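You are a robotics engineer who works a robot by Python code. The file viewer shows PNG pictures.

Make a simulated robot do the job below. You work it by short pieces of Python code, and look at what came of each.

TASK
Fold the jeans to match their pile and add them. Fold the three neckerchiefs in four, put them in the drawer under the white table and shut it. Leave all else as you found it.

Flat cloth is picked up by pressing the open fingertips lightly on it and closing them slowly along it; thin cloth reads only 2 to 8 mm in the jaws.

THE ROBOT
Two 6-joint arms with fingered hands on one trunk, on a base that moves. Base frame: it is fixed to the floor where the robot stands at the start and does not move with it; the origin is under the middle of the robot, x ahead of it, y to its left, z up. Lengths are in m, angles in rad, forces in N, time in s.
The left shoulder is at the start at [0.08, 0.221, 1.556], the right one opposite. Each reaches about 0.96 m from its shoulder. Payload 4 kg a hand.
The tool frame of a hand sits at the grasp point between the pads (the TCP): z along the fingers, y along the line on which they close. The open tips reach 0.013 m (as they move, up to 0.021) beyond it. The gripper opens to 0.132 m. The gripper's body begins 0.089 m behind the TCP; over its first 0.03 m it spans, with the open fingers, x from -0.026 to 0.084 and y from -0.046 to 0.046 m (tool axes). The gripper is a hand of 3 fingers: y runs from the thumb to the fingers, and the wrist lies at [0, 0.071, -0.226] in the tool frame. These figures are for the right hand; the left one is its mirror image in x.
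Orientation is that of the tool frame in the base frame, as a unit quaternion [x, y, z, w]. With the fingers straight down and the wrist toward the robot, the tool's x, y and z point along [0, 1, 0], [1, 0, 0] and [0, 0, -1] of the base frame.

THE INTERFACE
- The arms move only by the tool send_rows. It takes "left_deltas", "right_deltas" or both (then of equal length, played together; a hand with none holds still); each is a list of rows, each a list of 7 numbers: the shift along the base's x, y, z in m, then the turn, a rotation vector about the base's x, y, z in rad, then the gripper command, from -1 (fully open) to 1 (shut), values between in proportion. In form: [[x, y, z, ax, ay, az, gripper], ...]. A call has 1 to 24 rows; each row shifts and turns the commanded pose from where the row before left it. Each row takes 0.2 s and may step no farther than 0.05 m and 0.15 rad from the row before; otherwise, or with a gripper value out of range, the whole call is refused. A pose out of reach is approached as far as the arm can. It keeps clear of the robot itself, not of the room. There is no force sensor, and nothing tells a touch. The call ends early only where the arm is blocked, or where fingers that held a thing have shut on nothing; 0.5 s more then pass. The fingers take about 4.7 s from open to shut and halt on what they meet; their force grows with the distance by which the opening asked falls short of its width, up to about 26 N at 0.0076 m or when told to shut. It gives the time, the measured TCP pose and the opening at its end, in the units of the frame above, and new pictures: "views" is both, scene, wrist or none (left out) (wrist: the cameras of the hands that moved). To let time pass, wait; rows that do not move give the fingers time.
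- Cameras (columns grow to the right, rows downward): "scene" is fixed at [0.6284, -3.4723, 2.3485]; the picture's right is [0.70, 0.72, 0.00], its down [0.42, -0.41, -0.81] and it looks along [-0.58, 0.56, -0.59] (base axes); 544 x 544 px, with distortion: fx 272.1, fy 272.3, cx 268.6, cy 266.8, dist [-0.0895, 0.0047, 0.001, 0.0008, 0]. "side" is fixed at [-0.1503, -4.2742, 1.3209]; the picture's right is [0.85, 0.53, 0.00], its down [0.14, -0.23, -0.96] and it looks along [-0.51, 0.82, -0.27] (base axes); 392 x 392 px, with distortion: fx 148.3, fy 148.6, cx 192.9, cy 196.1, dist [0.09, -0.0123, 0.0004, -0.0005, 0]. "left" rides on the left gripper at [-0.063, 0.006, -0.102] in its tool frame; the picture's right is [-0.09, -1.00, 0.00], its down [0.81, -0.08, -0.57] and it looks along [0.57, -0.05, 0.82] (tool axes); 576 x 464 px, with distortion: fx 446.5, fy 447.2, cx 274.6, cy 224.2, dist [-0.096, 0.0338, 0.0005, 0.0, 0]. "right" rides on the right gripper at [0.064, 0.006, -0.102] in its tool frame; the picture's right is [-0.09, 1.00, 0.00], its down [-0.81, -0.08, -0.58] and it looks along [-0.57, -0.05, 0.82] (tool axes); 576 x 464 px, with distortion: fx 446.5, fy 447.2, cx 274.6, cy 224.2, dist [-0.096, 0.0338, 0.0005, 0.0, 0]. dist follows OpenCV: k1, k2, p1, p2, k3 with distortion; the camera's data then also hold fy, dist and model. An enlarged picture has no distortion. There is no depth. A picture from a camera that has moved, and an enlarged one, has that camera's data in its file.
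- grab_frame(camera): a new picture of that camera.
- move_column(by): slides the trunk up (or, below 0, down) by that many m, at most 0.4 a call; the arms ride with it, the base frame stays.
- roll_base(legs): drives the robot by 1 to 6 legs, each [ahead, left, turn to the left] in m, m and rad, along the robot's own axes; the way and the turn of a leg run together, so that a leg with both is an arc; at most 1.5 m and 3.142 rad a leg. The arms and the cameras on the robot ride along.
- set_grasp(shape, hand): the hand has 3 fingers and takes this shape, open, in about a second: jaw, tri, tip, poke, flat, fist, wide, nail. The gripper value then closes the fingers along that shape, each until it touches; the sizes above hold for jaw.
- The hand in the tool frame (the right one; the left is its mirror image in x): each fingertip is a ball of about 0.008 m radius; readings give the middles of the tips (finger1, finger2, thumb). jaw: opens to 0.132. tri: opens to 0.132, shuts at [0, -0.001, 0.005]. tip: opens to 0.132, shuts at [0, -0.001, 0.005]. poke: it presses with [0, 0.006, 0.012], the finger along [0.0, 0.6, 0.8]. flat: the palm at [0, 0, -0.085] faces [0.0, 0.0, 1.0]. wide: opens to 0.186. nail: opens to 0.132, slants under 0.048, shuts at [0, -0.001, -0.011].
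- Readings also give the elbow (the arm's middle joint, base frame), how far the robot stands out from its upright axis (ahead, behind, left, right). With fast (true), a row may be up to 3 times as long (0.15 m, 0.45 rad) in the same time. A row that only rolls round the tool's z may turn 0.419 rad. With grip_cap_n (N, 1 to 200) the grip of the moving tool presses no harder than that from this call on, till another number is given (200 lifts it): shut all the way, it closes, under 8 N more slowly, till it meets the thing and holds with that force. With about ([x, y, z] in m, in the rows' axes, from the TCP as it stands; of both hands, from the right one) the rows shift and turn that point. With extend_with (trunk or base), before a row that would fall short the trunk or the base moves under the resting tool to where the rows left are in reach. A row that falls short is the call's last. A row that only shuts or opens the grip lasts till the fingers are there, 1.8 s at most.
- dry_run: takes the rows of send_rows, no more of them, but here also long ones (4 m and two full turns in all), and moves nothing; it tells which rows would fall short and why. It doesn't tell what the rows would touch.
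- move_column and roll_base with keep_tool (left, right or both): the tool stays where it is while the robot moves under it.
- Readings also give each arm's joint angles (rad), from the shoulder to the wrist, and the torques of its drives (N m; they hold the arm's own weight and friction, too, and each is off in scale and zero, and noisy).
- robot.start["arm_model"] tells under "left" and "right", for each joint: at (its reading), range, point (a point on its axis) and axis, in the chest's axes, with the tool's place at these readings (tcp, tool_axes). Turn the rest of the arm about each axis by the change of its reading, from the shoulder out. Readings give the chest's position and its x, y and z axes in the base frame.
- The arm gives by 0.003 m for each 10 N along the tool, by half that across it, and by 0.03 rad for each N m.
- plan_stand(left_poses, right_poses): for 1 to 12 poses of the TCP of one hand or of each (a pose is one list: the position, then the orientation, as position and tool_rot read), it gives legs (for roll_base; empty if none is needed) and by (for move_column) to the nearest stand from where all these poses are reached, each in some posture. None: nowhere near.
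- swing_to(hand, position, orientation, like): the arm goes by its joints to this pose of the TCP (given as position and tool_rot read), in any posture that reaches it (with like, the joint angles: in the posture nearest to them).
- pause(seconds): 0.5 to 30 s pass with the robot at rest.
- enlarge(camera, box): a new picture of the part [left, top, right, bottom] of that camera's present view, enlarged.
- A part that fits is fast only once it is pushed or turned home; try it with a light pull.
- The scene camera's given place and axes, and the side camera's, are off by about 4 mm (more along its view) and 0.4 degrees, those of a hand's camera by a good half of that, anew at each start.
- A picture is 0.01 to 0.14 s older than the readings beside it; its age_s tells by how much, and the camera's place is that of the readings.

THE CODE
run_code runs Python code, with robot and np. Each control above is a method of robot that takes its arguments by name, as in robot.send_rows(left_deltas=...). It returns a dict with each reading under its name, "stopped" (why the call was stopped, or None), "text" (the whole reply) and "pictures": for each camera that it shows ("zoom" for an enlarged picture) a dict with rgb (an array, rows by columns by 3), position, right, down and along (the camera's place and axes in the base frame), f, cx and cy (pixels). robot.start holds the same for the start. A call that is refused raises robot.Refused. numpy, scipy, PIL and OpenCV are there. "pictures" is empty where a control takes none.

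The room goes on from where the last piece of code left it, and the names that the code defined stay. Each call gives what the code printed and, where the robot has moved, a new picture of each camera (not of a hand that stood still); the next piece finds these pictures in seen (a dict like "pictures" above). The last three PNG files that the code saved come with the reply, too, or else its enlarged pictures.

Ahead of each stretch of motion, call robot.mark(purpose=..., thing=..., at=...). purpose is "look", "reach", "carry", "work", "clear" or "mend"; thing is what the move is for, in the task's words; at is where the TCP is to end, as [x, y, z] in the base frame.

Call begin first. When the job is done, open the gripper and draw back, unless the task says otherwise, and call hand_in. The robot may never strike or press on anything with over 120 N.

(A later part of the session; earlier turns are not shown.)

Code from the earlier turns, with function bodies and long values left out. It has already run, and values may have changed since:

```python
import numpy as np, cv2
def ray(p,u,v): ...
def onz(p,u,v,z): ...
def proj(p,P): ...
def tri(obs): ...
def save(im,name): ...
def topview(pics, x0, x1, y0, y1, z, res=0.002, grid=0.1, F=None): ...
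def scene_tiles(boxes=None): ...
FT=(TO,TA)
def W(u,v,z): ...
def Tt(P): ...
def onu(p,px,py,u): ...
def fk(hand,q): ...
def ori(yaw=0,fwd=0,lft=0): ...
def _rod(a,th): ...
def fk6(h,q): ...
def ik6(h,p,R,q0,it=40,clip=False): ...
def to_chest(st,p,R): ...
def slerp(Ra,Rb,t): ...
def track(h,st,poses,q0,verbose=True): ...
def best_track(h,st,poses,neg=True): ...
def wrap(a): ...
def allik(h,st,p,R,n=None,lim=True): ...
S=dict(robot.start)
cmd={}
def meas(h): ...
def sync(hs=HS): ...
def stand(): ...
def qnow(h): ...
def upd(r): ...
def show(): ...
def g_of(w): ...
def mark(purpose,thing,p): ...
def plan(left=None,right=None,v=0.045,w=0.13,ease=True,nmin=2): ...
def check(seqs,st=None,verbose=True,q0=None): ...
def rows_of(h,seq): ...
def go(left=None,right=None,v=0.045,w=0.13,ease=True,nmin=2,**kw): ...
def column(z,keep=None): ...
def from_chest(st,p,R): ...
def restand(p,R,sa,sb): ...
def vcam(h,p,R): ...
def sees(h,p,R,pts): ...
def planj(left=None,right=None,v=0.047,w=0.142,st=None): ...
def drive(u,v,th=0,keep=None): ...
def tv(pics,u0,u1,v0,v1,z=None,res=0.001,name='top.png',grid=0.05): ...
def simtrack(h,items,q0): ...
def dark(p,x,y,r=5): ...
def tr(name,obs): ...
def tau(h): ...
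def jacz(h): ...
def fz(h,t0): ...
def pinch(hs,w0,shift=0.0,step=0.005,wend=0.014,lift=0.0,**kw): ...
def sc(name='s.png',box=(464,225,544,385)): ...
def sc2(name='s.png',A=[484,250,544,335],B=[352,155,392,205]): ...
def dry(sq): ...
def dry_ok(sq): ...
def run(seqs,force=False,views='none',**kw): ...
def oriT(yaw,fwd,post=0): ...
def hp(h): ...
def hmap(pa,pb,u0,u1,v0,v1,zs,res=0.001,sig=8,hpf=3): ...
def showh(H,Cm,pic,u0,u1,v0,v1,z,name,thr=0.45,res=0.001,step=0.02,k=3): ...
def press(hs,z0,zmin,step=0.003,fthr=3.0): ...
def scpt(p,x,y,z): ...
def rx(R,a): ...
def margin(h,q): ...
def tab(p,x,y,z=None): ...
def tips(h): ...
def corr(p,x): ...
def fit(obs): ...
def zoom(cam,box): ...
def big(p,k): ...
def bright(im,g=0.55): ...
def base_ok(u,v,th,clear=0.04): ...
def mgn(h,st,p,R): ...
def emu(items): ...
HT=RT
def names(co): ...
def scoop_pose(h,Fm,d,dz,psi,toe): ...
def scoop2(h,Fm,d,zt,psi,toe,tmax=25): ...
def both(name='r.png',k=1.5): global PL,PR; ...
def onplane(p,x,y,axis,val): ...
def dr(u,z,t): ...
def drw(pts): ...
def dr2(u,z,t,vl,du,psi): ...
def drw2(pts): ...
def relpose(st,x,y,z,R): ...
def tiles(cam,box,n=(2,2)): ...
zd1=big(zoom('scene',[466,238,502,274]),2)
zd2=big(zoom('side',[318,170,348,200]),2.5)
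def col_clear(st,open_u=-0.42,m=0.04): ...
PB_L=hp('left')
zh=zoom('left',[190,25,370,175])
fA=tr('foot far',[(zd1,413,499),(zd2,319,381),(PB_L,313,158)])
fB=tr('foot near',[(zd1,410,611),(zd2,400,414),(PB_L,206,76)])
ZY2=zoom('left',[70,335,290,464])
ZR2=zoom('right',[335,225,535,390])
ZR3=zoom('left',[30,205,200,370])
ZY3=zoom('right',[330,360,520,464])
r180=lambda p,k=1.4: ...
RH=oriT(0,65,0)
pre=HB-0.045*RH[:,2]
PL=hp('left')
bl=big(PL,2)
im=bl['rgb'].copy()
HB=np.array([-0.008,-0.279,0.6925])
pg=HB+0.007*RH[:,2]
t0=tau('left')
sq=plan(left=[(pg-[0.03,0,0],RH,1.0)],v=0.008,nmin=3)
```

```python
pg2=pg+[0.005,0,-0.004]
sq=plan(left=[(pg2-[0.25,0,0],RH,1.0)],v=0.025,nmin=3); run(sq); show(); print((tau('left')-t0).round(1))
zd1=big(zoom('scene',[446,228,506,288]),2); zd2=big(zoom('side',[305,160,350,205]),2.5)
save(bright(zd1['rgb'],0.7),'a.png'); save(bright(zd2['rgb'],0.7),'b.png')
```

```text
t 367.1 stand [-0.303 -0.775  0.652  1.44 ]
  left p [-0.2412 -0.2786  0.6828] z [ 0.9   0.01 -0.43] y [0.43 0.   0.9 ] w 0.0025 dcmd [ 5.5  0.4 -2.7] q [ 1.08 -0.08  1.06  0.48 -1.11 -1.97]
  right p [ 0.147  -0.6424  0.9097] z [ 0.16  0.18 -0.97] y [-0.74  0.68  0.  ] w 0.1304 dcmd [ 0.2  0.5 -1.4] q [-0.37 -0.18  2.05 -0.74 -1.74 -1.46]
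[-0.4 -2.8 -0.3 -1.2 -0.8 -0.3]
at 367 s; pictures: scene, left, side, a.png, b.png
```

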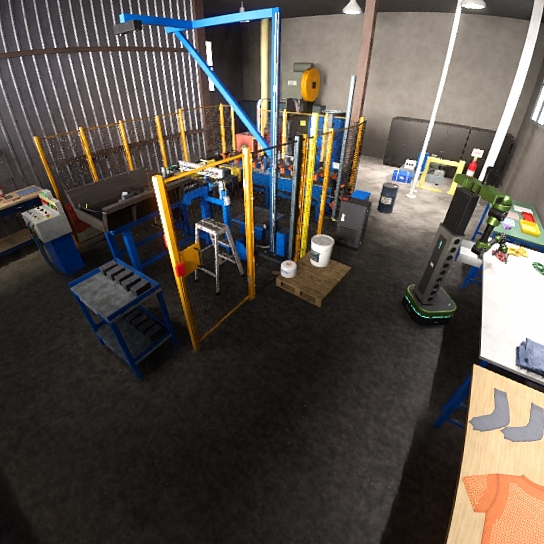

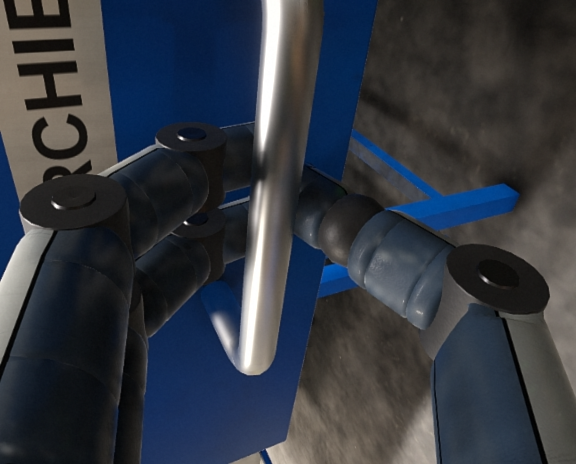

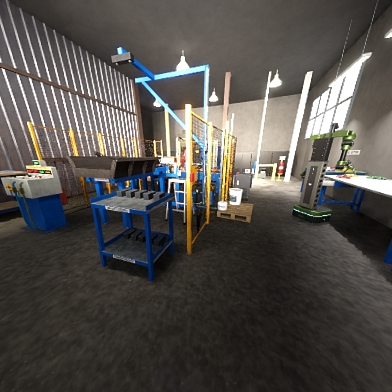

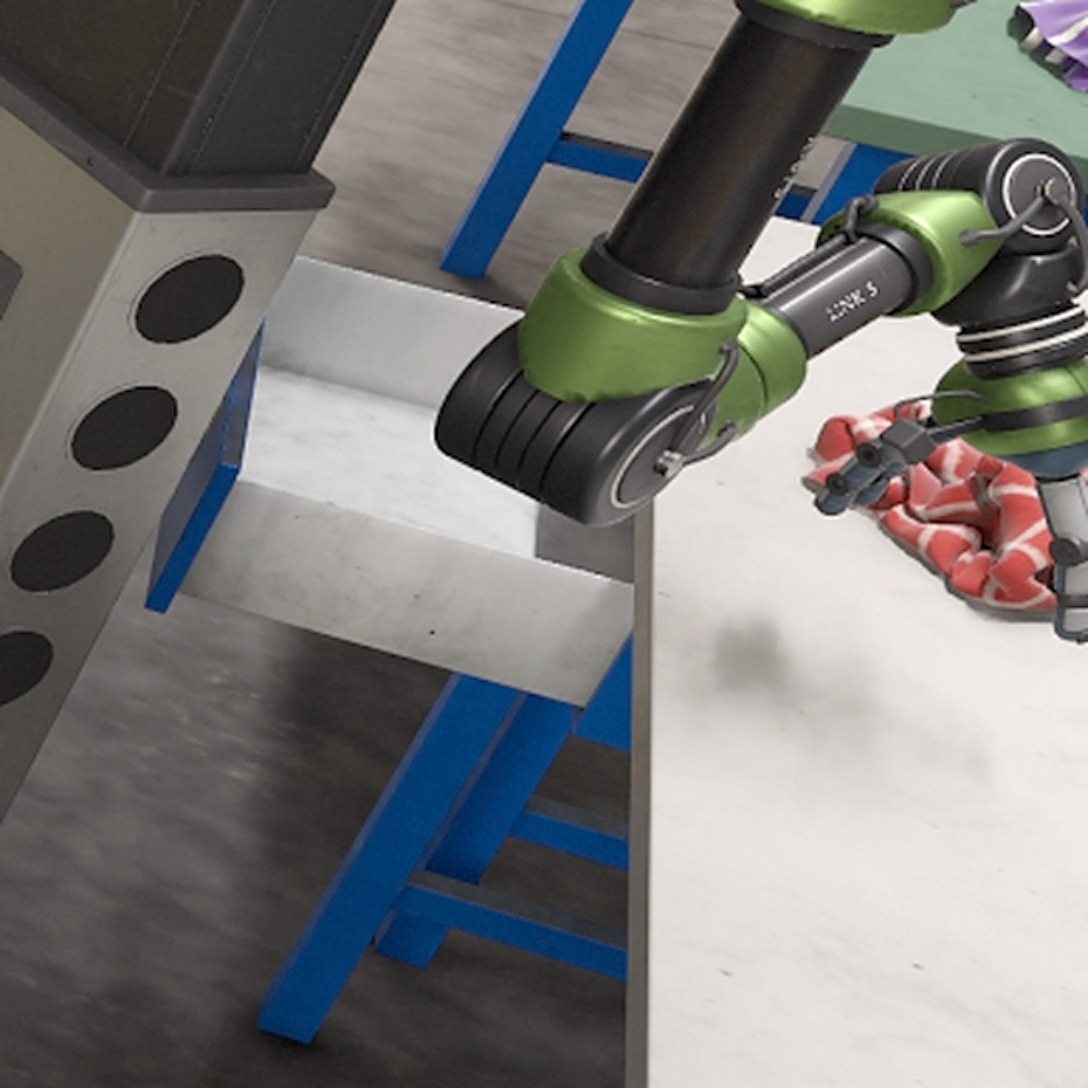

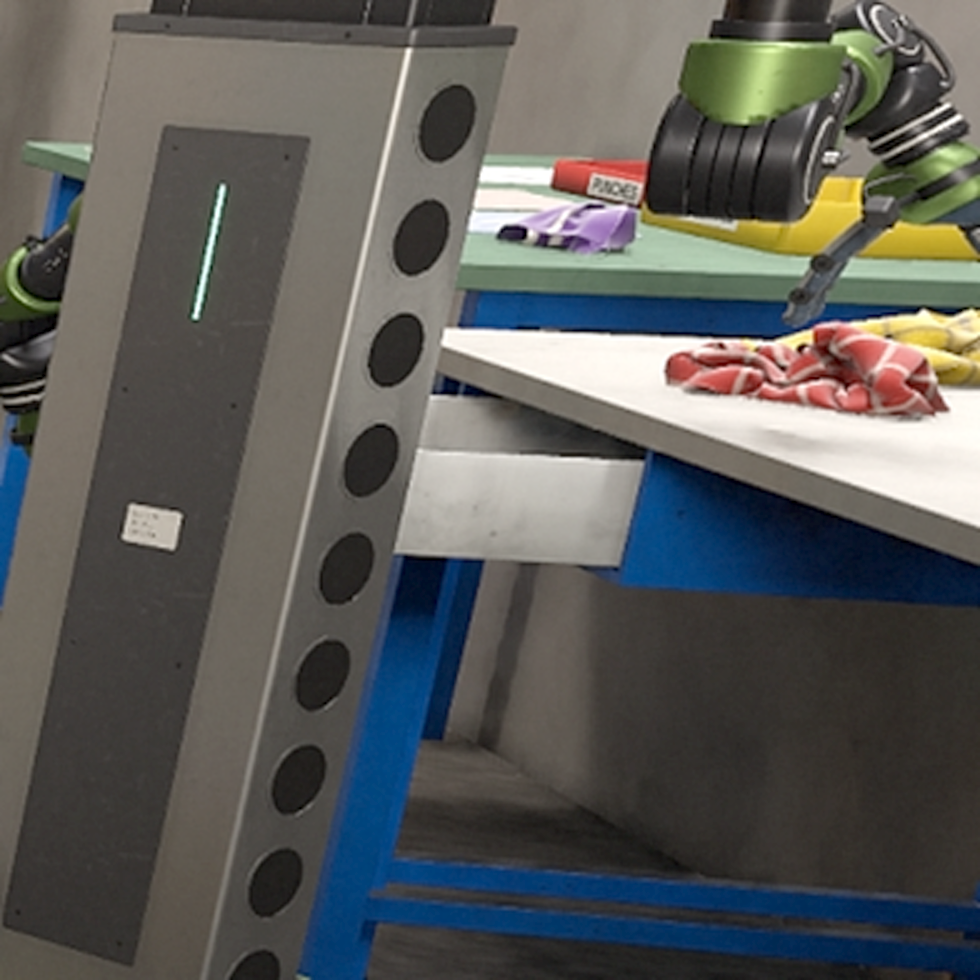

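```python
e0=meas('left')[0][0]-cmd['left'][0][0]; d=0.25
while d<0.369:
    d+=0.02
    run({'left':[(pg2-[d-0.01,0,0],RH,1.0),(pg2-[d,0,0],RH,1.0)]})
    e=meas('left')[0][0]-cmd['left'][0][0]; print(round(d,3),round((e-e0)*1000,1),(tau('left')-t0).round(1),S['left_opening'] if 'left_opening' in S else '')
    if e-e0>0.0025: break
show()
```

```text
0.27 0.7 [-0.2 -2.3 -0.4 -1.4 -0.5 -0.3] 
0.29 0.8 [ 0.  -1.2 -0.2 -1.4 -0.4 -0.2] 
0.31 0.0 [ 0.3 -0.5 -0.4 -1.5 -0.4 -0.3] 
0.33 0.5 [ 0.4  0.  -0.4 -1.6 -0.6 -0.4] 
0.35 7.0 [ 4.3  3.4  1.2 -3.5  0.5 -0.6] 
t 371.7 stand [-0.302 -0.773  0.656  1.44 ]
  left p [-0.3342 -0.2787  0.6819] z [ 0.9   0.   -0.43] y [0.43 0.   0.9 ] w 0.0 dcmd [12.5  0.3 -3.6] q [ 1.4   0.01  0.96  0.42 -1.21 -2.24]
  right p [ 0.1486 -0.6429  0.9092] z [ 0.16  0.18 -0.97] y [-0.74  0.68  0.  ] w 0.1304 dcmd [ 1.8  0.  -1.9] q [-0.37 -0.18  2.05 -0.74 -1.74 -1.46]
at 372 s; pictures: scene, left, side
```

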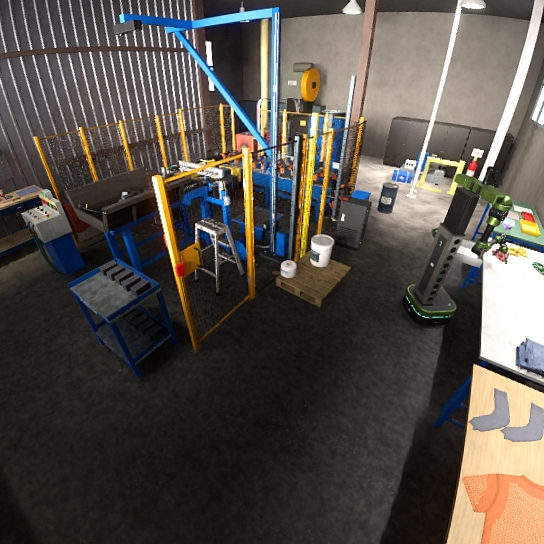

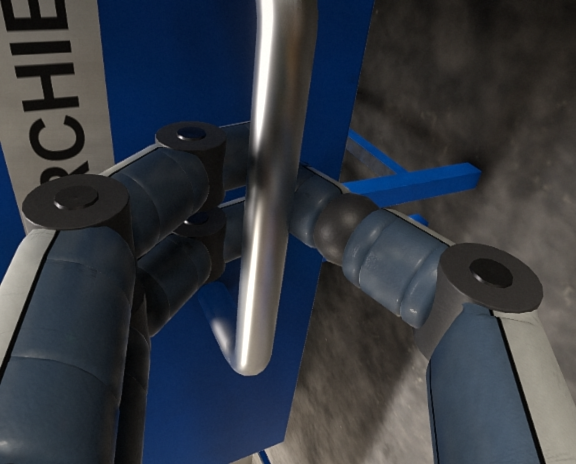

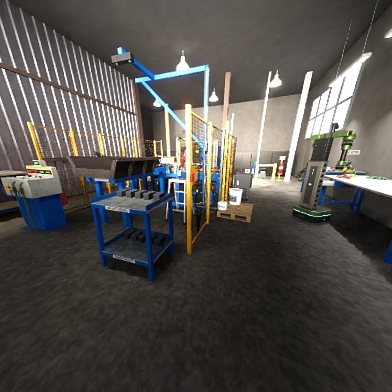

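```python
mark('clear','drawer handle',(-0.38,-0.28,0.72))
p=pg2-[0.336,0,0]
seq=[(p,RH,1.0),(p,RH,g_of(0.034))]
run({'left':seq[:1]}); run({'left':[(p,RH,g_of(0.034))]})
def un(p,x,y,Wd=806,Hd=646): return ((Wd-x)/Wd*p['rgb'].shape[1],(Hd-y)/Hd*p['rgb'].shape[0])
zs1=big(zoom('scene',[488,243,516,271]),2); save(zs1['rgb'],'a.png')
for z in (0.805,0.81,0.815):
    c_=tab(ZR3,*un(ZR3,466,573),z); print(z,c_.round(4),proj(zs1,W(*c_)).round(0))
print('stripe edge',tab(ZR3,*un(ZR3,440,495),0.815).round(4),'plain edge',tab(ZR3,*un(ZR3,645,562),0.81).round(4))
save(topview([ZR3],0.06,0.26,-0.42,-0.2,0.812,0.0002,0.02,FT),'top.png'); show()
```

```text
0.805 [ 0.1103 -0.3548  0.805 ] [226. 470.]
0.81 [ 0.1038 -0.3564  0.81  ] [215. 458.]
0.815 [ 0.0973 -0.3579  0.815 ] [203. 446.]
stripe edge [ 0.1138 -0.3451  0.815 ] plain edge [ 0.1285 -0.3775  0.81  ]
t 374.0 stand [-0.298 -0.777  0.654  1.44 ]
  left p [-0.332  -0.2792  0.6844] z [ 0.9   0.01 -0.43] y [0.43 0.   0.9 ] w 0.0337 dcmd [ 0.7 -0.2 -1.1] q [ 1.38 -0.    0.99  0.42 -1.22 -2.22]
  right p [ 0.1464 -0.6426  0.91  ] z [ 0.16  0.18 -0.97] y [-0.74  0.68  0.  ] w 0.1304 dcmd [-0.4  0.3 -1.1] q [-0.37 -0.17  2.04 -0.74 -1.74 -1.46]
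at 374 s; pictures: scene, left, side, a.png, top.png
```

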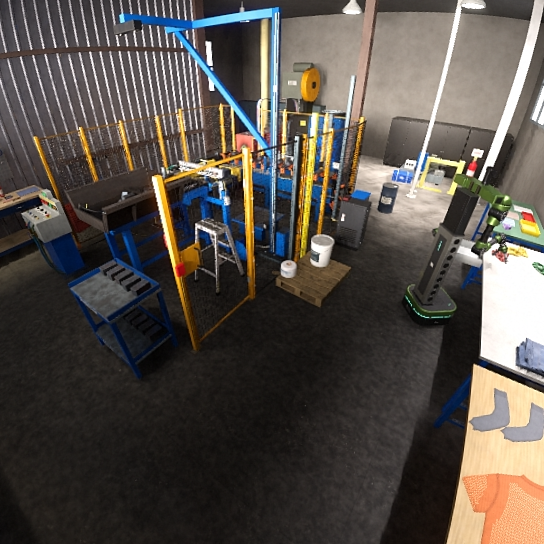

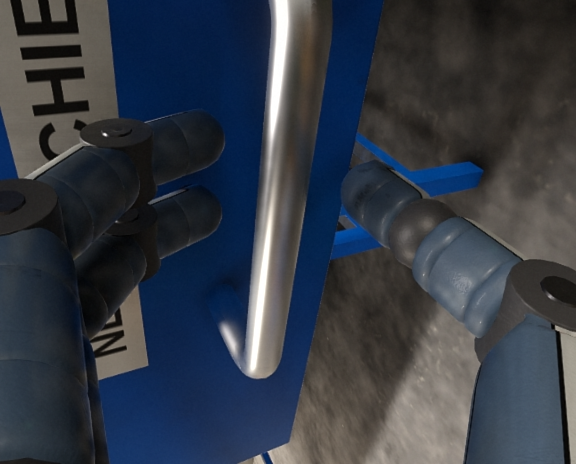

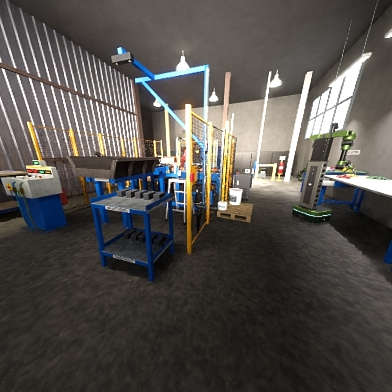

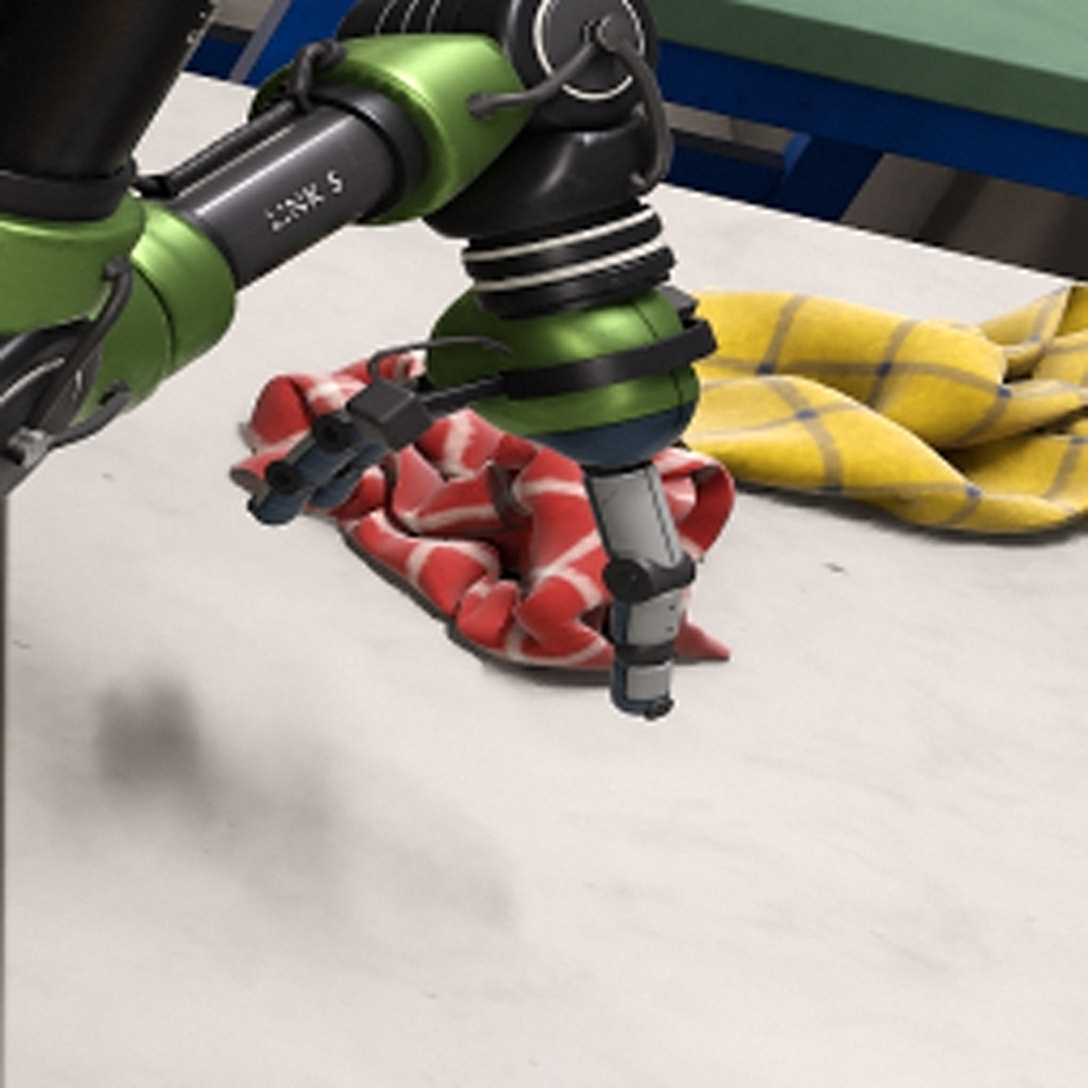

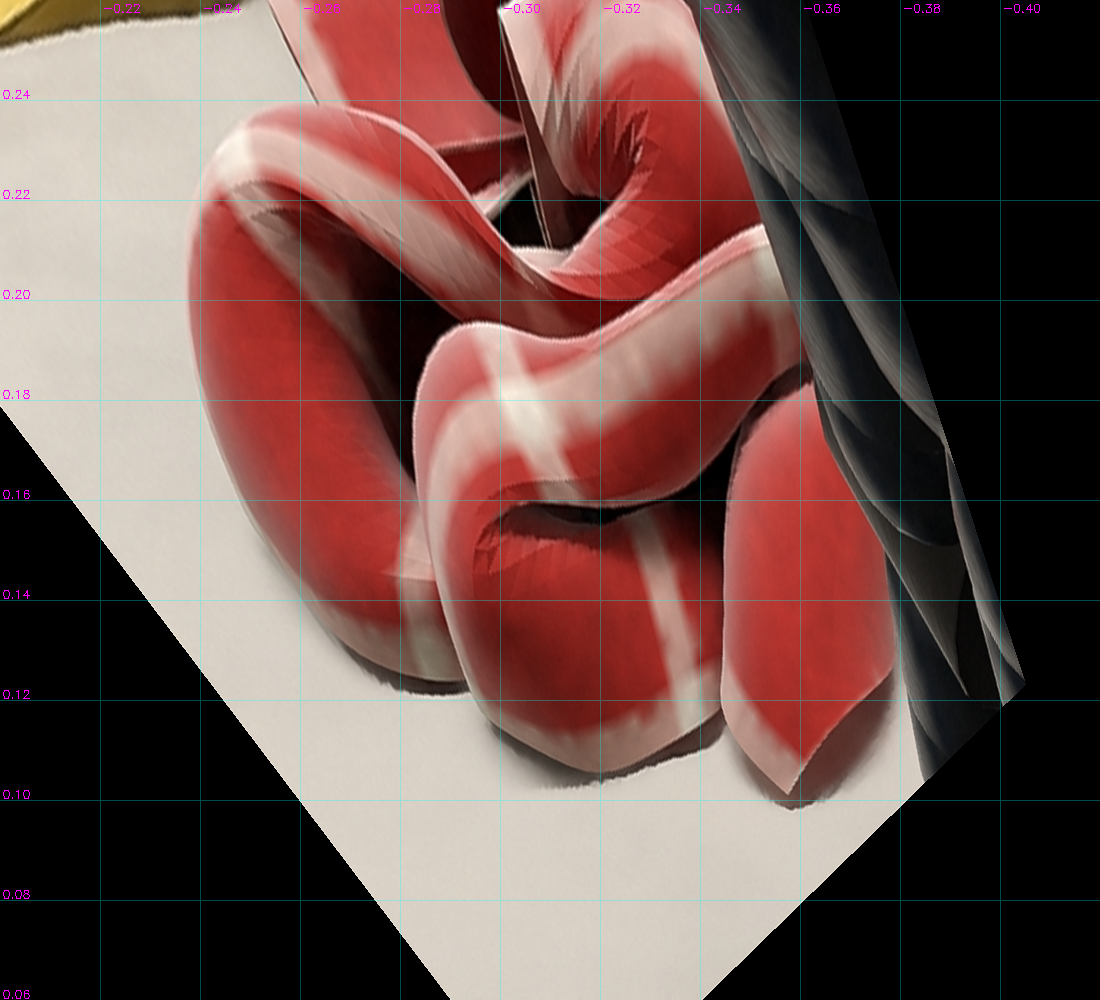

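```python
print([k for k in S if 'left' in k])
for tl in (0,10,20,30):
    print(tl,[np.round(mgn('left',stand(),np.array([0.118,-0.36,z]),HT('left',-8,tl,0))[0],2) for z in (0.816,0.87)])
Rg=HT('left',-8,10,0); Cg=np.array([0.118,-0.360,0.82])
mark('reach','red neckerchief',Cg)
p=cmd['left'][0]
sq=planj(left=[(p-0.04*RH[:,2]+[0,0,0.005],RH,g_of(0.034)),(np.array([-0.37,-0.28,0.80]),oriT(0,55,0),g_of(0.034)),(np.array([-0.22,-0.31,0.88]),oriT(0,38,-3),g_of(0.034)),(np.array([0.05,-0.35,0.885]),oriT(0,18,-7),g_of(0.034)),(Cg+[-0.004,0,0.04],Rg,g_of(0.034))]); check(sq); print(np.array([s[0] for s in sq['left']]).round(3)); print(dry(sq)['text'])
```

```text
['left_position', 'left_tool_rot', 'left_grip_width', 'left_shape', 'left_fingertips', 'left_joint angles', 'left_joint torques', 'left_elbow', 'trunk travel left (down, up)', "left joints allow a turn about the tool's z of", 'left hand out of reach, approached as far as the arm can']
0 [np.float64(0.1), np.float64(-0.12)]
10 [np.float64(0.1), np.float64(-0.07)]
20 [np.float64(0.18), np.float64(0.02)]
30 [np.float64(0.3), np.float64(0.14)]
Traceback (most recent call last):
  File "code146", line 7, in <module>
    sq=planj(left=[(p-0.04*RH[:,2]+[0,0,0.005],RH,g_of(0.034)),(np.array([-0.37,-0.28,0.80]),oriT(0,55,0),g_of(0.034)),(np.array([-0.22,-0.31,0.88]),oriT(0,38,-3),g_of(0.034)),(np.array([0.05,-0.35,0.885]),oriT(0,18,-7),g_of(0.034)),(Cg+[-0.004,0,0.04],Rg,g_of(0.034))]); check(sq); print(np.array([s[0] for s in sq['left']]).round(3)); print(dry(sq)['text'])
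  File "code14", line 11, in planj
    if not c: raise RuntimeError('no ik %s %s'%(h,a[0]))
              ^^^^^^^^^^^^^^^^^^^^^^^^^^^^^^^^^^^^^^^^^^
RuntimeError: no ik left [ 0.05  -0.35   0.885]
at 374 s; pictures: none, as the robot has not moved
```

```python
st=stand()
for du,dv in ((0,0),(0.05,0.04),(0.1,0.07)):
  for z in (1.44,1.47,1.5,1.54,1.58):
    s2=(st[0]+du,st[1]+dv,st[2],z)
    print(du,z,[[float(np.round(mgn('left',s2,np.array([0.118,-0.36,zz]),HT('left',yw,tl,0))[0],2)) for zz,tl in ((0.816,5),(0.85,12))] for yw in (-8,-30)])
```

```text
0 1.44 [[0.08, 0.0], [0.18, 0.11]]
0 1.47 [[0.22, 0.1], [0.29, 0.2]]
0 1.5 [[-9.0, 0.21], [0.06, 0.3]]
0 1.54 [[-9.0, 0.24], [-9.0, 0.3]]
0 1.58 [[-9.0, -9.0], [-9.0, -9.0]]
0.05 1.44 [[-0.06, -0.09], [0.05, 0.02]]
0.05 1.47 [[0.04, -0.01], [0.14, 0.1]]
0.05 1.5 [[0.15, 0.08], [0.24, 0.19]]
0.05 1.54 [[0.24, 0.22], [0.34, 0.31]]
0.05 1.58 [[-9.0, 0.38], [-9.0, 0.46]]
0.1 1.44 [[-0.14, -0.15], [-0.02, -0.04]]
0.1 1.47 [[-0.05, -0.07], [0.06, 0.04]]
0.1 1.5 [[0.05, 0.02], [0.15, 0.12]]
0.1 1.54 [[0.19, 0.14], [0.28, 0.24]]
0.1 1.58 [[0.36, 0.28], [0.43, 0.37]]
at 374 s; pictures: none, as the robot has not moved
```

```python
p=cmd['left'][0]
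sq=plan(left=[(p-0.04*RH[:,2]+[0,0,0.005],RH,g_of(0.034)),(np.array([-0.37,-0.28,0.79]),oriT(0,56,0),g_of(0.034))],v=0.03); run(sq)
column(1.475)
Rg=HT('left',-12,12,0)
sq=planj(left=[(np.array([-0.22,-0.31,0.885]),oriT(0,42,-3),g_of(0.034)),(np.array([0.03,-0.35,0.875]),oriT(0,24,-10),g_of(0.034)),(Cg+[-0.006,0,0.034],Rg,g_of(0.034))]); check(sq); print(np.array([s[0] for s in sq['left']]).round(3)); run(sq); show()
PL=hp('left'); bl=big(PL,2); save(bl['rgb'],'r.png')
save(topview([PL],0.06,0.22,-0.44,-0.28,0.812,0.0002,0.02,FT),'top.png'); print([t.round(4) for t in tips('left')])
```

```text
check left rows 14 margin 0.10 at row 10 joint 4 wrist 1.56 elbow z 1.10 dq 0.20 q_end [-0.3   0.45  1.04 -0.27 -1.9  -0.6 ]
[[-0.345 -0.282  0.833]
 [-0.303 -0.287  0.855]
 [-0.266 -0.294  0.875]
 [-0.233 -0.304  0.885]
 [-0.203 -0.317  0.882]
 [-0.169 -0.325  0.877]
 [-0.129 -0.33   0.873]
 [-0.083 -0.335  0.871]
 [-0.035 -0.342  0.871]
 [ 0.01  -0.348  0.874]
 [ 0.049 -0.351  0.874]
 [ 0.081 -0.356  0.866]
 [ 0.104 -0.36   0.857]
 [ 0.112 -0.36   0.854]]
t 380.1 stand [-0.298 -0.777  0.654  1.475]
  left p [ 0.1126 -0.3601  0.8547] z [ 0.2  -0.04 -0.98] y [ 0.96 -0.2   0.2 ] w 0.0342 dcmd [ 0.6 -0.1  0.7] q [-0.3   0.46  1.03 -0.27 -1.91 -0.59]
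  right p [ 0.1467 -0.6434  0.9448] z [ 0.16  0.18 -0.97] y [-0.74  0.68  0.  ] w 0.1304 dcmd [ 0.6 -0.6  0.8] q [-0.37 -0.18  2.05 -0.74 -1.74 -1.46]
[array([ 0.1351, -0.3762,  0.8557]), array([ 0.1404, -0.3538,  0.8555]), array([ 0.0876, -0.3548,  0.845 ])]
at 380 s; pictures: scene, right, left, side, r.png, top.png
```

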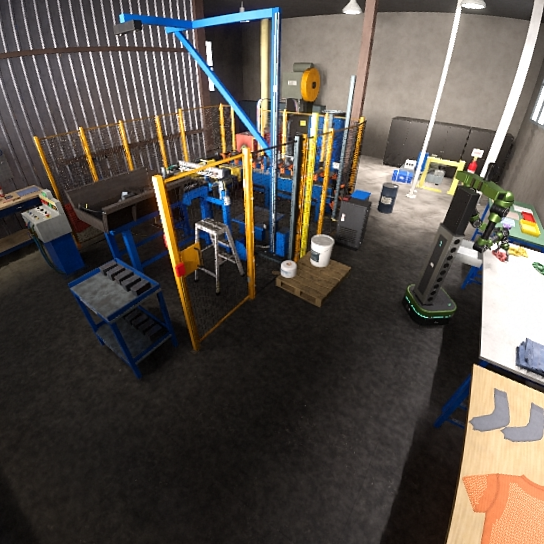

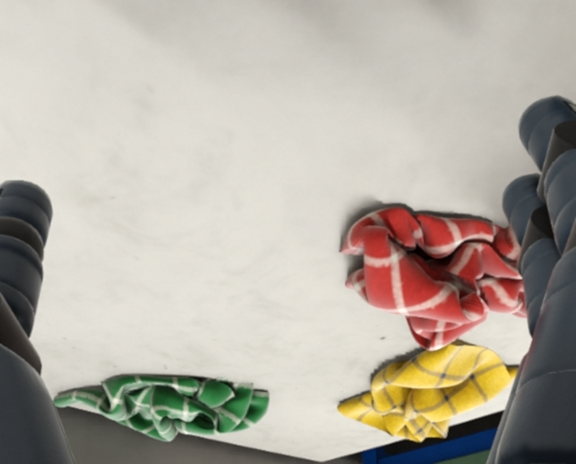

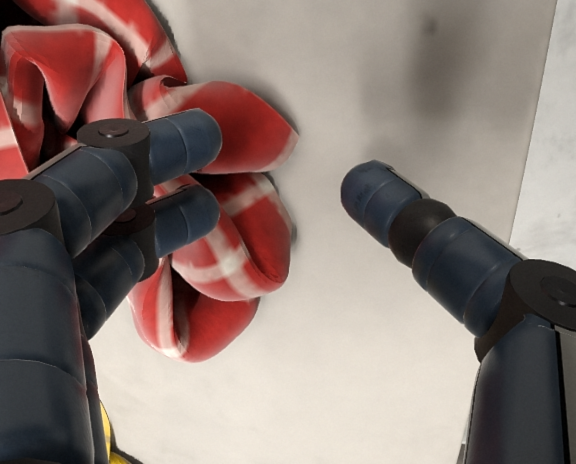

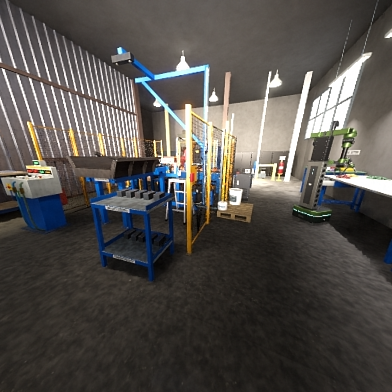

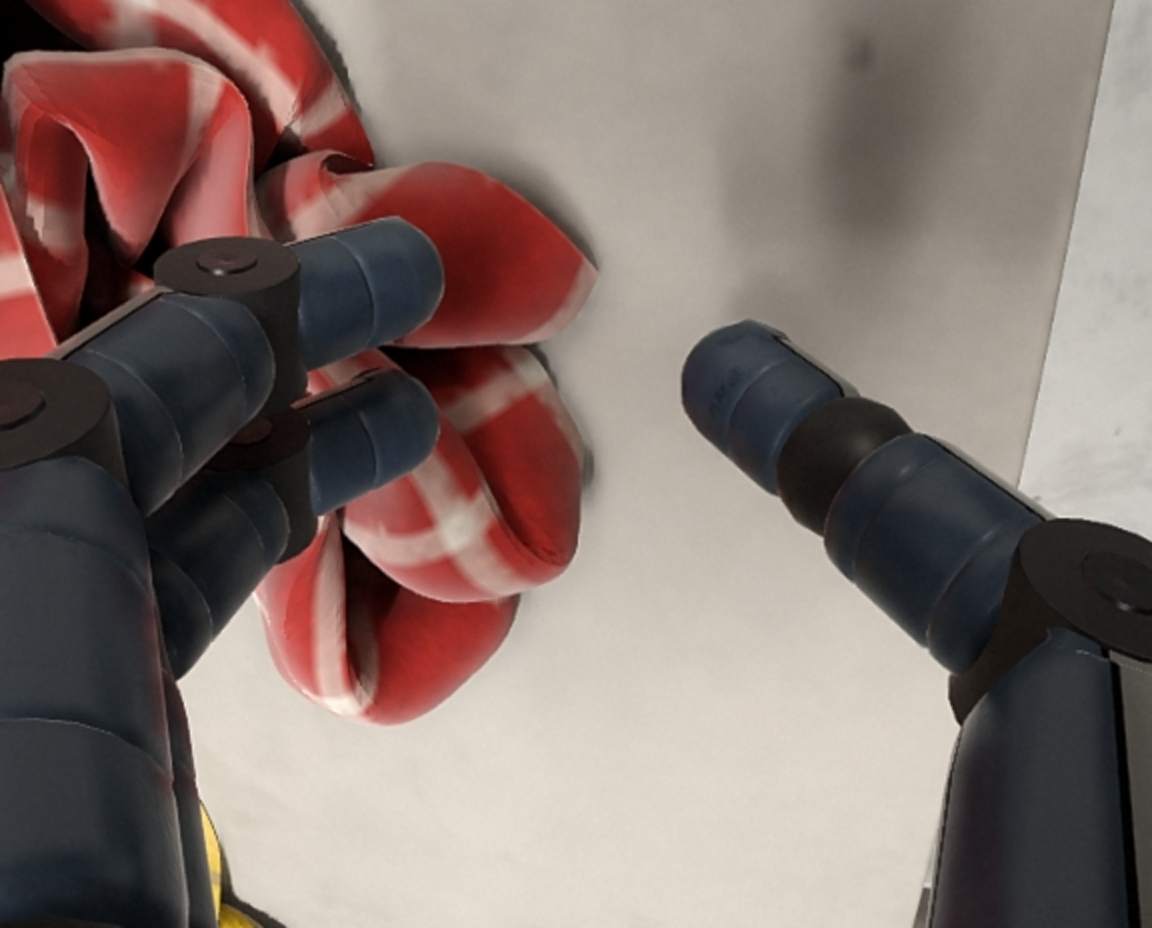

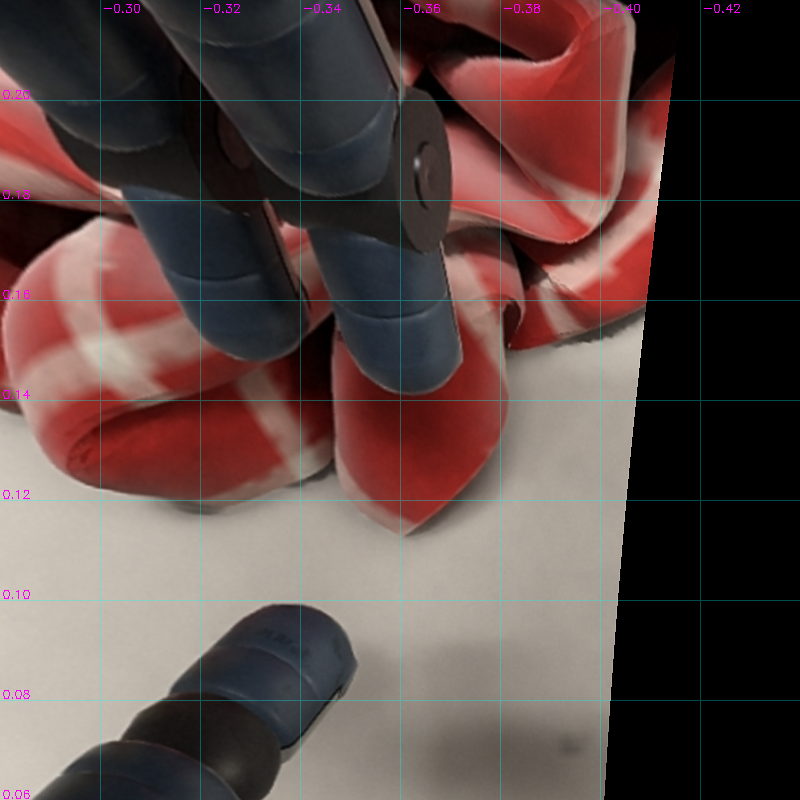

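```python
tr('corner',[(bl,598,268),(ZR3,*un(ZR3,466,573))])
Rg=HT('left',-12,3,0); Cg=np.array([0.125,-0.3615,0.8165]); w0=0.030
sq=plan(left=[(Cg+[0,0,0.012],Rg,g_of(w0)),(Cg,Rg,g_of(w0))],v=0.01,w=0.05); check(sq); run(sq); show(); print([t.round(4) for t in tips('left')])
im0=hp('left')['rgb']
pinch(['left'],w0,shift=0.0,step=0.004,grip_cap_n=12); show(); print([t.round(4) for t in tips('left')])
PL=hp('left'); save(np.hstack([cv2.resize(i,None,fx=1.5,fy=1.5) for i in (im0,PL['rgb'])]),'r.png')
```

```text
corner [ 0.1153 -0.3551  0.8004] [0.0016, 0.0016]
check left rows 6 margin -0.14 at row 5 joint 2 wrist 1.62 elbow z 1.16 dq 0.19 q_end [-0.34  0.83  0.21 -0.31 -1.62 -0.45]
check left rows 6 margin -0.14 at row 5 joint 2 wrist 1.62 elbow z 1.16 dq 0.19 q_end [-0.34  0.83  0.21 -0.31 -1.62 -0.45]
Traceback (most recent call last):
  File "code149", line 3, in <module>
    sq=plan(left=[(Cg+[0,0,0.012],Rg,g_of(w0)),(Cg,Rg,g_of(w0))],v=0.01,w=0.05); check(sq); run(sq); show(); print([t.round(4) for t in tips('left')])
                                                                                            ~~~^^^^
  File "code30", line 10, in run
    check(seqs); raise RuntimeError('path outside limits')
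                 ^^^^^^^^^^^^^^^^^^^^^^^^^^^^^^^^^^^^^^^^^
RuntimeError: path outside limits
at 380 s; pictures: none, as the robot has not moved
```

```python
Cg=np.array([0.125,-0.3605,0.8185])
for tl,toe in ((6,0),(7,-4),(8,0),(8,-5)): print(tl,toe,mgn('left',stand(),Cg,HT('left',-12,tl,toe))[0])
Rg=HT('left',-12,7,-4)
sq=plan(left=[(Cg+[0,0,0.012],Rg,g_of(w0)),(Cg,Rg,g_of(w0))],v=0.01,w=0.05); check(sq); run(sq); show(); print([t.round(4) for t in tips('left')])
im0=hp('left')['rgb']
seq=[]
for k,w in enumerate([0.026,0.022,0.018,0.014]): seq.append((Cg-[0,0,0.0004*(k+1)],Rg,g_of(w)))
seq+=[(Cg-[0,0,0.002],Rg,1.0)]*4
run({'left':seq},grip_cap_n=12); show(); print([t.round(4) for t in tips('left')])
PL=hp('left'); save(np.hstack([cv2.resize(i,None,fx=1.5,fy=1.5) for i in (im0,PL['rgb'])]),'r.png')
```

```text
6 0 0.20553773425933441
7 -4 0.24887159177261386
8 0 0.25849500493234623
8 -5 0.24774264044834315
check left rows 5 margin 0.12 at row 0 joint 4 wrist 1.76 elbow z 1.16 dq 0.10 q_end [-0.35  0.59  0.68 -0.33 -1.76 -0.47]
t 382.5 stand [-0.298 -0.777  0.654  1.475]
  left p [ 0.1255 -0.3602  0.8189] z [ 0.13  0.04 -0.99] y [ 0.97 -0.21  0.11] w 0.0311 dcmd [0.5 0.3 0.4] q [-0.35  0.61  0.66 -0.33 -1.76 -0.46]
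  right p [ 0.1471 -0.6433  0.9446] z [ 0.16  0.18 -0.97] y [-0.74  0.68  0.  ] w 0.1304 dcmd [ 1.  -0.5  0.6] q [-0.37 -0.18  2.05 -0.74 -1.74 -1.46]
[array([ 0.1443, -0.3762,  0.8153]), array([ 0.1523, -0.3534,  0.8181]), array([ 0.1027, -0.3555,  0.812 ])]
t 385.9 stand [-0.298 -0.777  0.654  1.475]
  left p [ 0.1249 -0.3598  0.8171] z [ 0.13  0.04 -0.99] y [ 0.97 -0.21  0.11] w 0.0 dcmd [-0.1  0.7  0.6] q [-0.35  0.61  0.66 -0.33 -1.75 -0.46]
  right p [ 0.1471 -0.6433  0.9446] z [ 0.16  0.18 -0.97] y [-0.74  0.68  0.  ] w 0.1304 dcmd [ 1.  -0.5  0.6] q [-0.37 -0.18  2.05 -0.74 -1.74 -1.46]
[array([ 0.1247, -0.372 ,  0.8116]), array([ 0.1296, -0.3476,  0.813 ]), array([ 0.1225, -0.3589,  0.8128])]
at 386 s; pictures: scene, left, side, r.png
```

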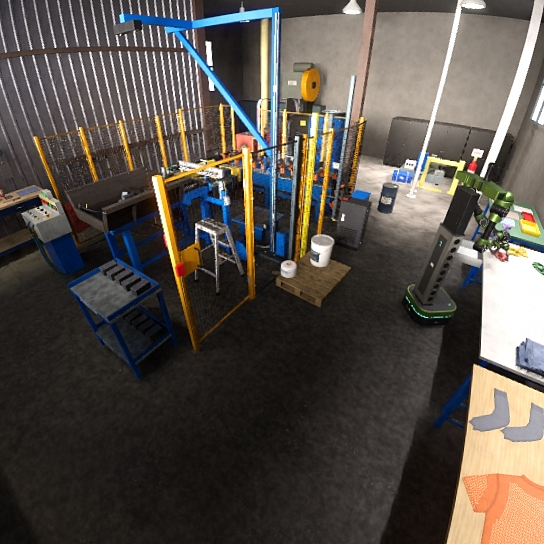

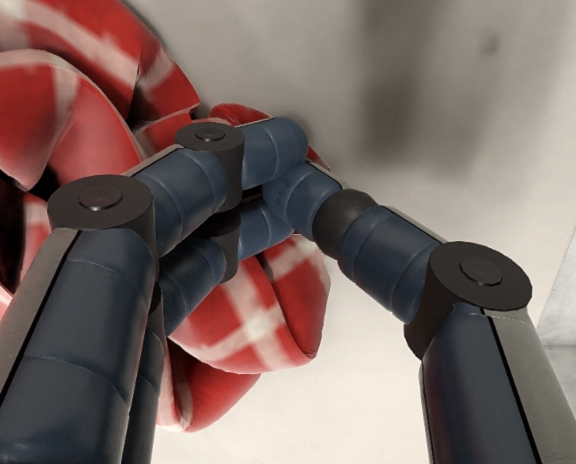

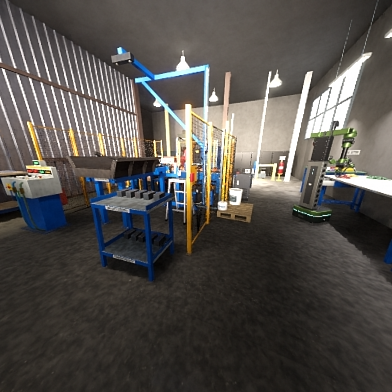

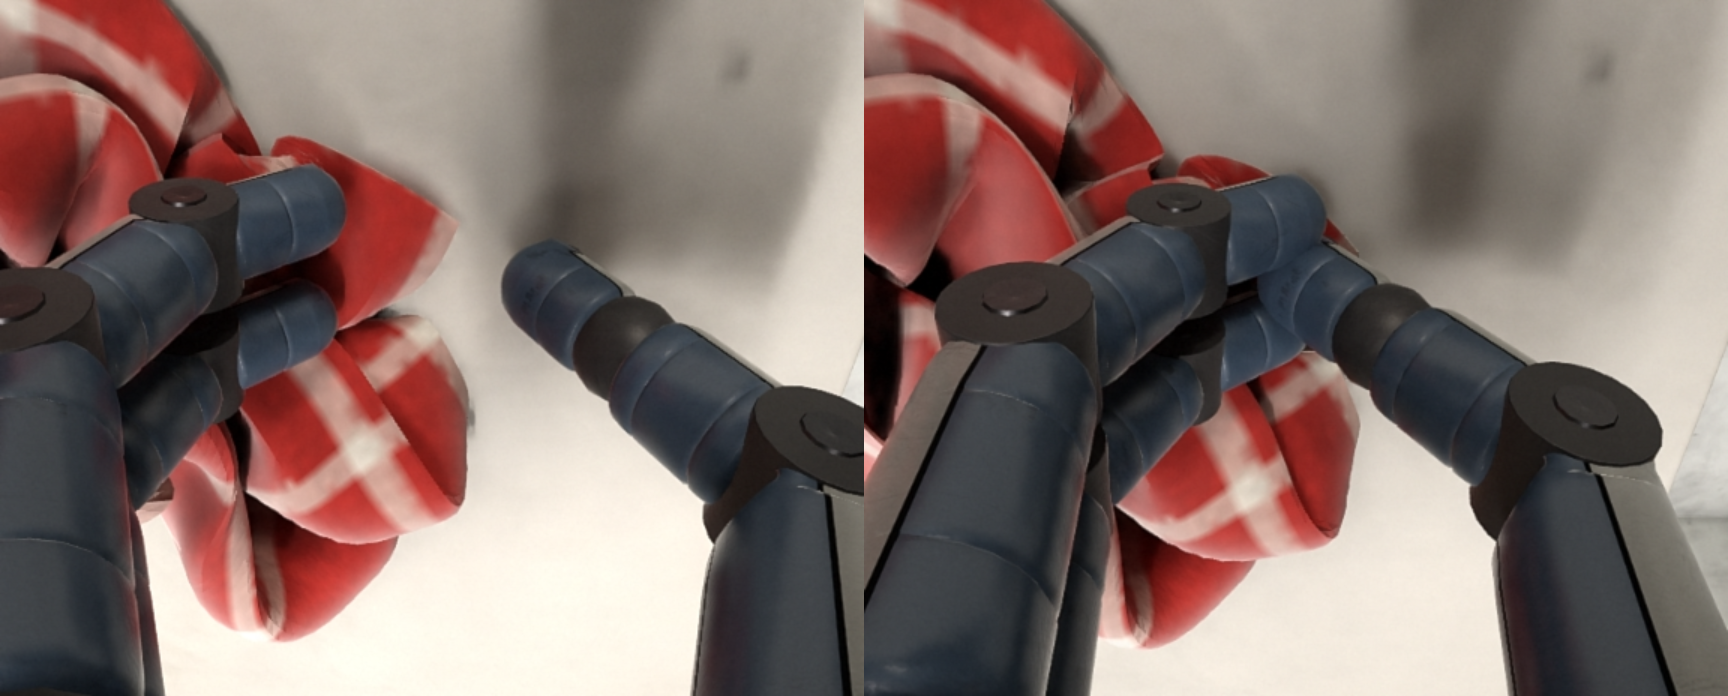

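```python
mark('mend','red neckerchief',Cg+[0.015,0,0])
p=cmd['left'][0]
run({'left':[(p+[0.002,0,0.008],Rg,g_of(0.015)),(p+[0.006,0,0.016],Rg,g_of(0.03)),(p+[0.01,0,0.02],Rg,g_of(0.036)),(p+[0.01,0,0.02],Rg,g_of(0.036))]}); show()
PL=hp('left'); bl=big(PL,2); save(bl['rgb'],'r.png')
save(topview([PL],0.06,0.22,-0.44,-0.28,0.806,0.0002,0.02,FT),'top.png'); print([t.round(4) for t in tips('left')])
```

```text
t 387.1 stand [-0.298 -0.777  0.654  1.475]
  left p [ 0.1349 -0.36    0.8369] z [ 0.13  0.04 -0.99] y [ 0.97 -0.21  0.11] w 0.0355 dcmd [-0.1  0.5  0.4] q [-0.36  0.62  0.71 -0.33 -1.81 -0.47]
  right p [ 0.1472 -0.6432  0.9446] z [ 0.16  0.18 -0.97] y [-0.74  0.68  0.  ] w 0.1304 dcmd [ 1.1 -0.4  0.6] q [-0.37 -0.18  2.05 -0.74 -1.74 -1.46]
[array([ 0.1577, -0.3769,  0.8337]), array([ 0.1632, -0.3541,  0.8348]), array([ 0.1094, -0.3538,  0.8298])]
at 387 s; pictures: scene, left, side, r.png, top.png
```

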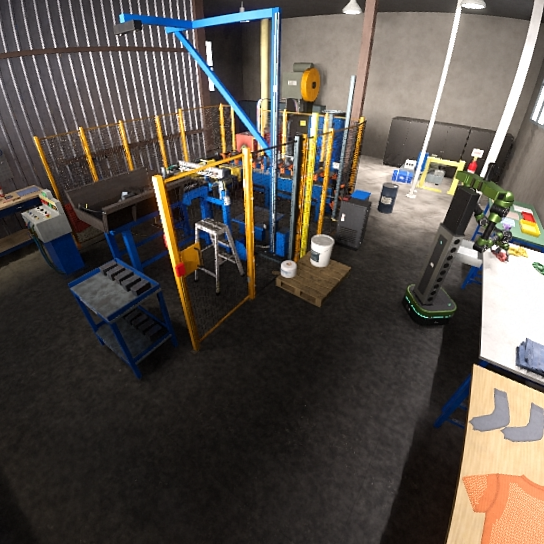

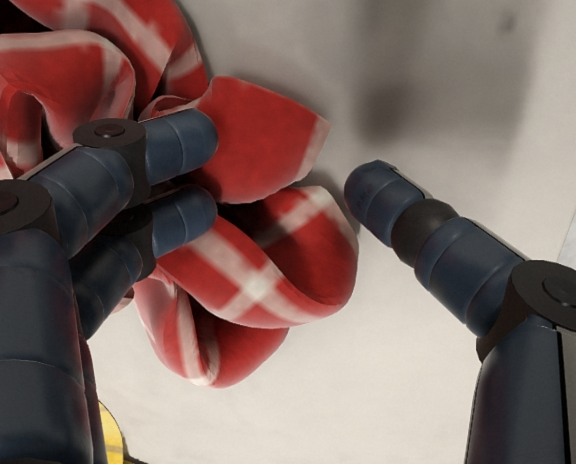

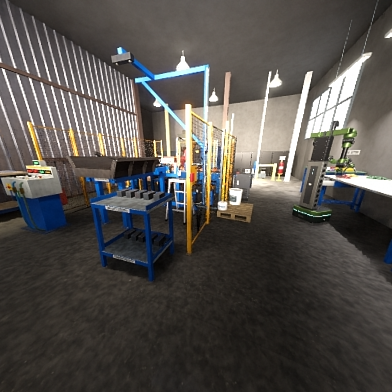

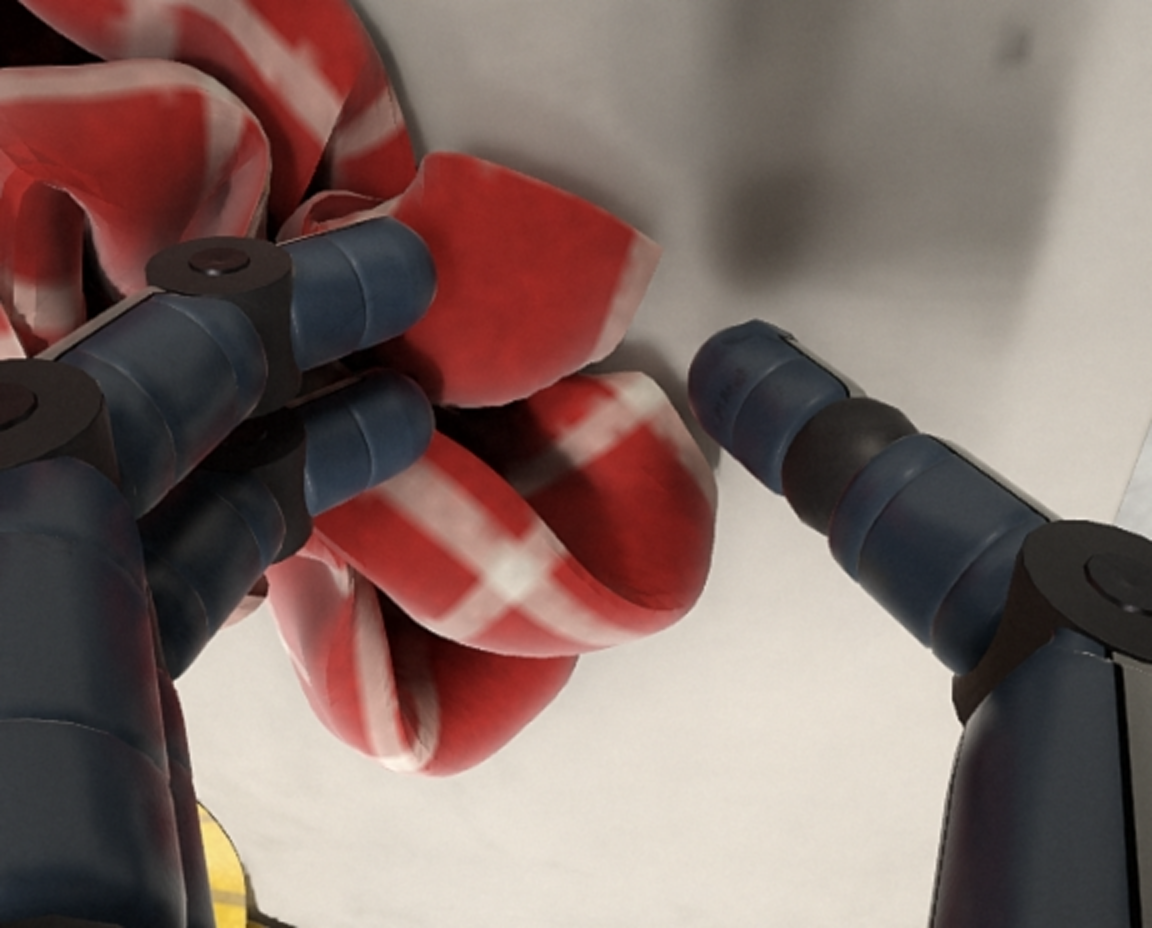

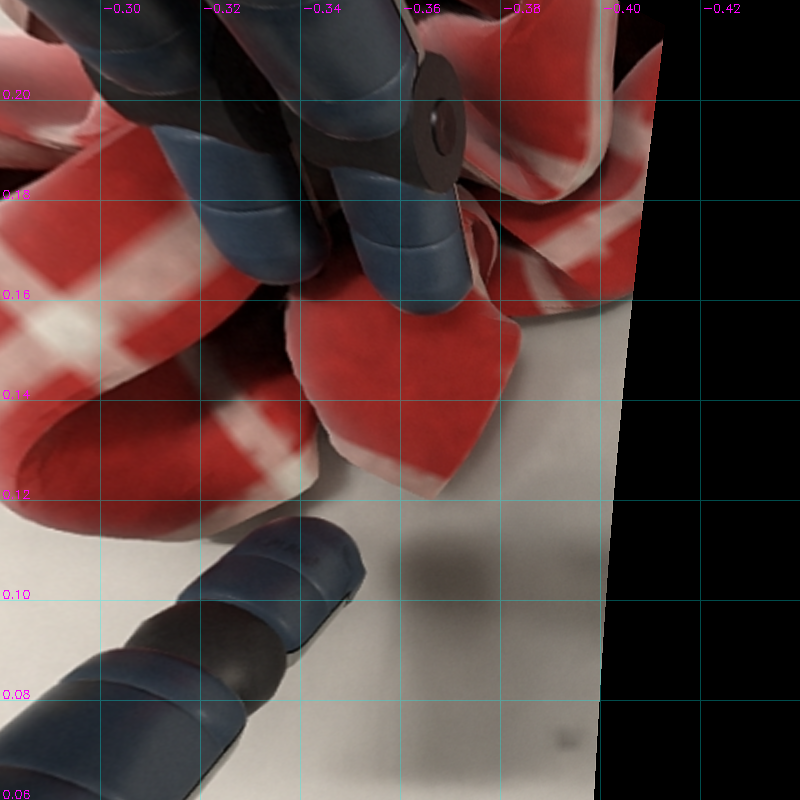

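```python
zs1=big(zoom('scene',[488,245,508,265]),1.5); zs2=big(zoom('side',[332,168,352,188]),2.08)
for z in (0.805,0.815,0.825):
    c_=tab(bl,661,251,z); print(z,c_.round(4),proj(zs1,W(*c_)).round(0),proj(zs2,W(*c_)).round(0))
save(np.hstack([zs1['rgb'][:815],zs2['rgb'][:815]]),'a.png')
```

```text
0.805 [ 0.1203 -0.3654  0.805 ] [278. 400.] [273. 393.]
0.815 [ 0.1199 -0.3702  0.815 ] [286. 389.] [280. 378.]
0.825 [ 0.1195 -0.375   0.825 ] [294. 379.] [287. 362.]
at 387 s; pictures: a.png
```

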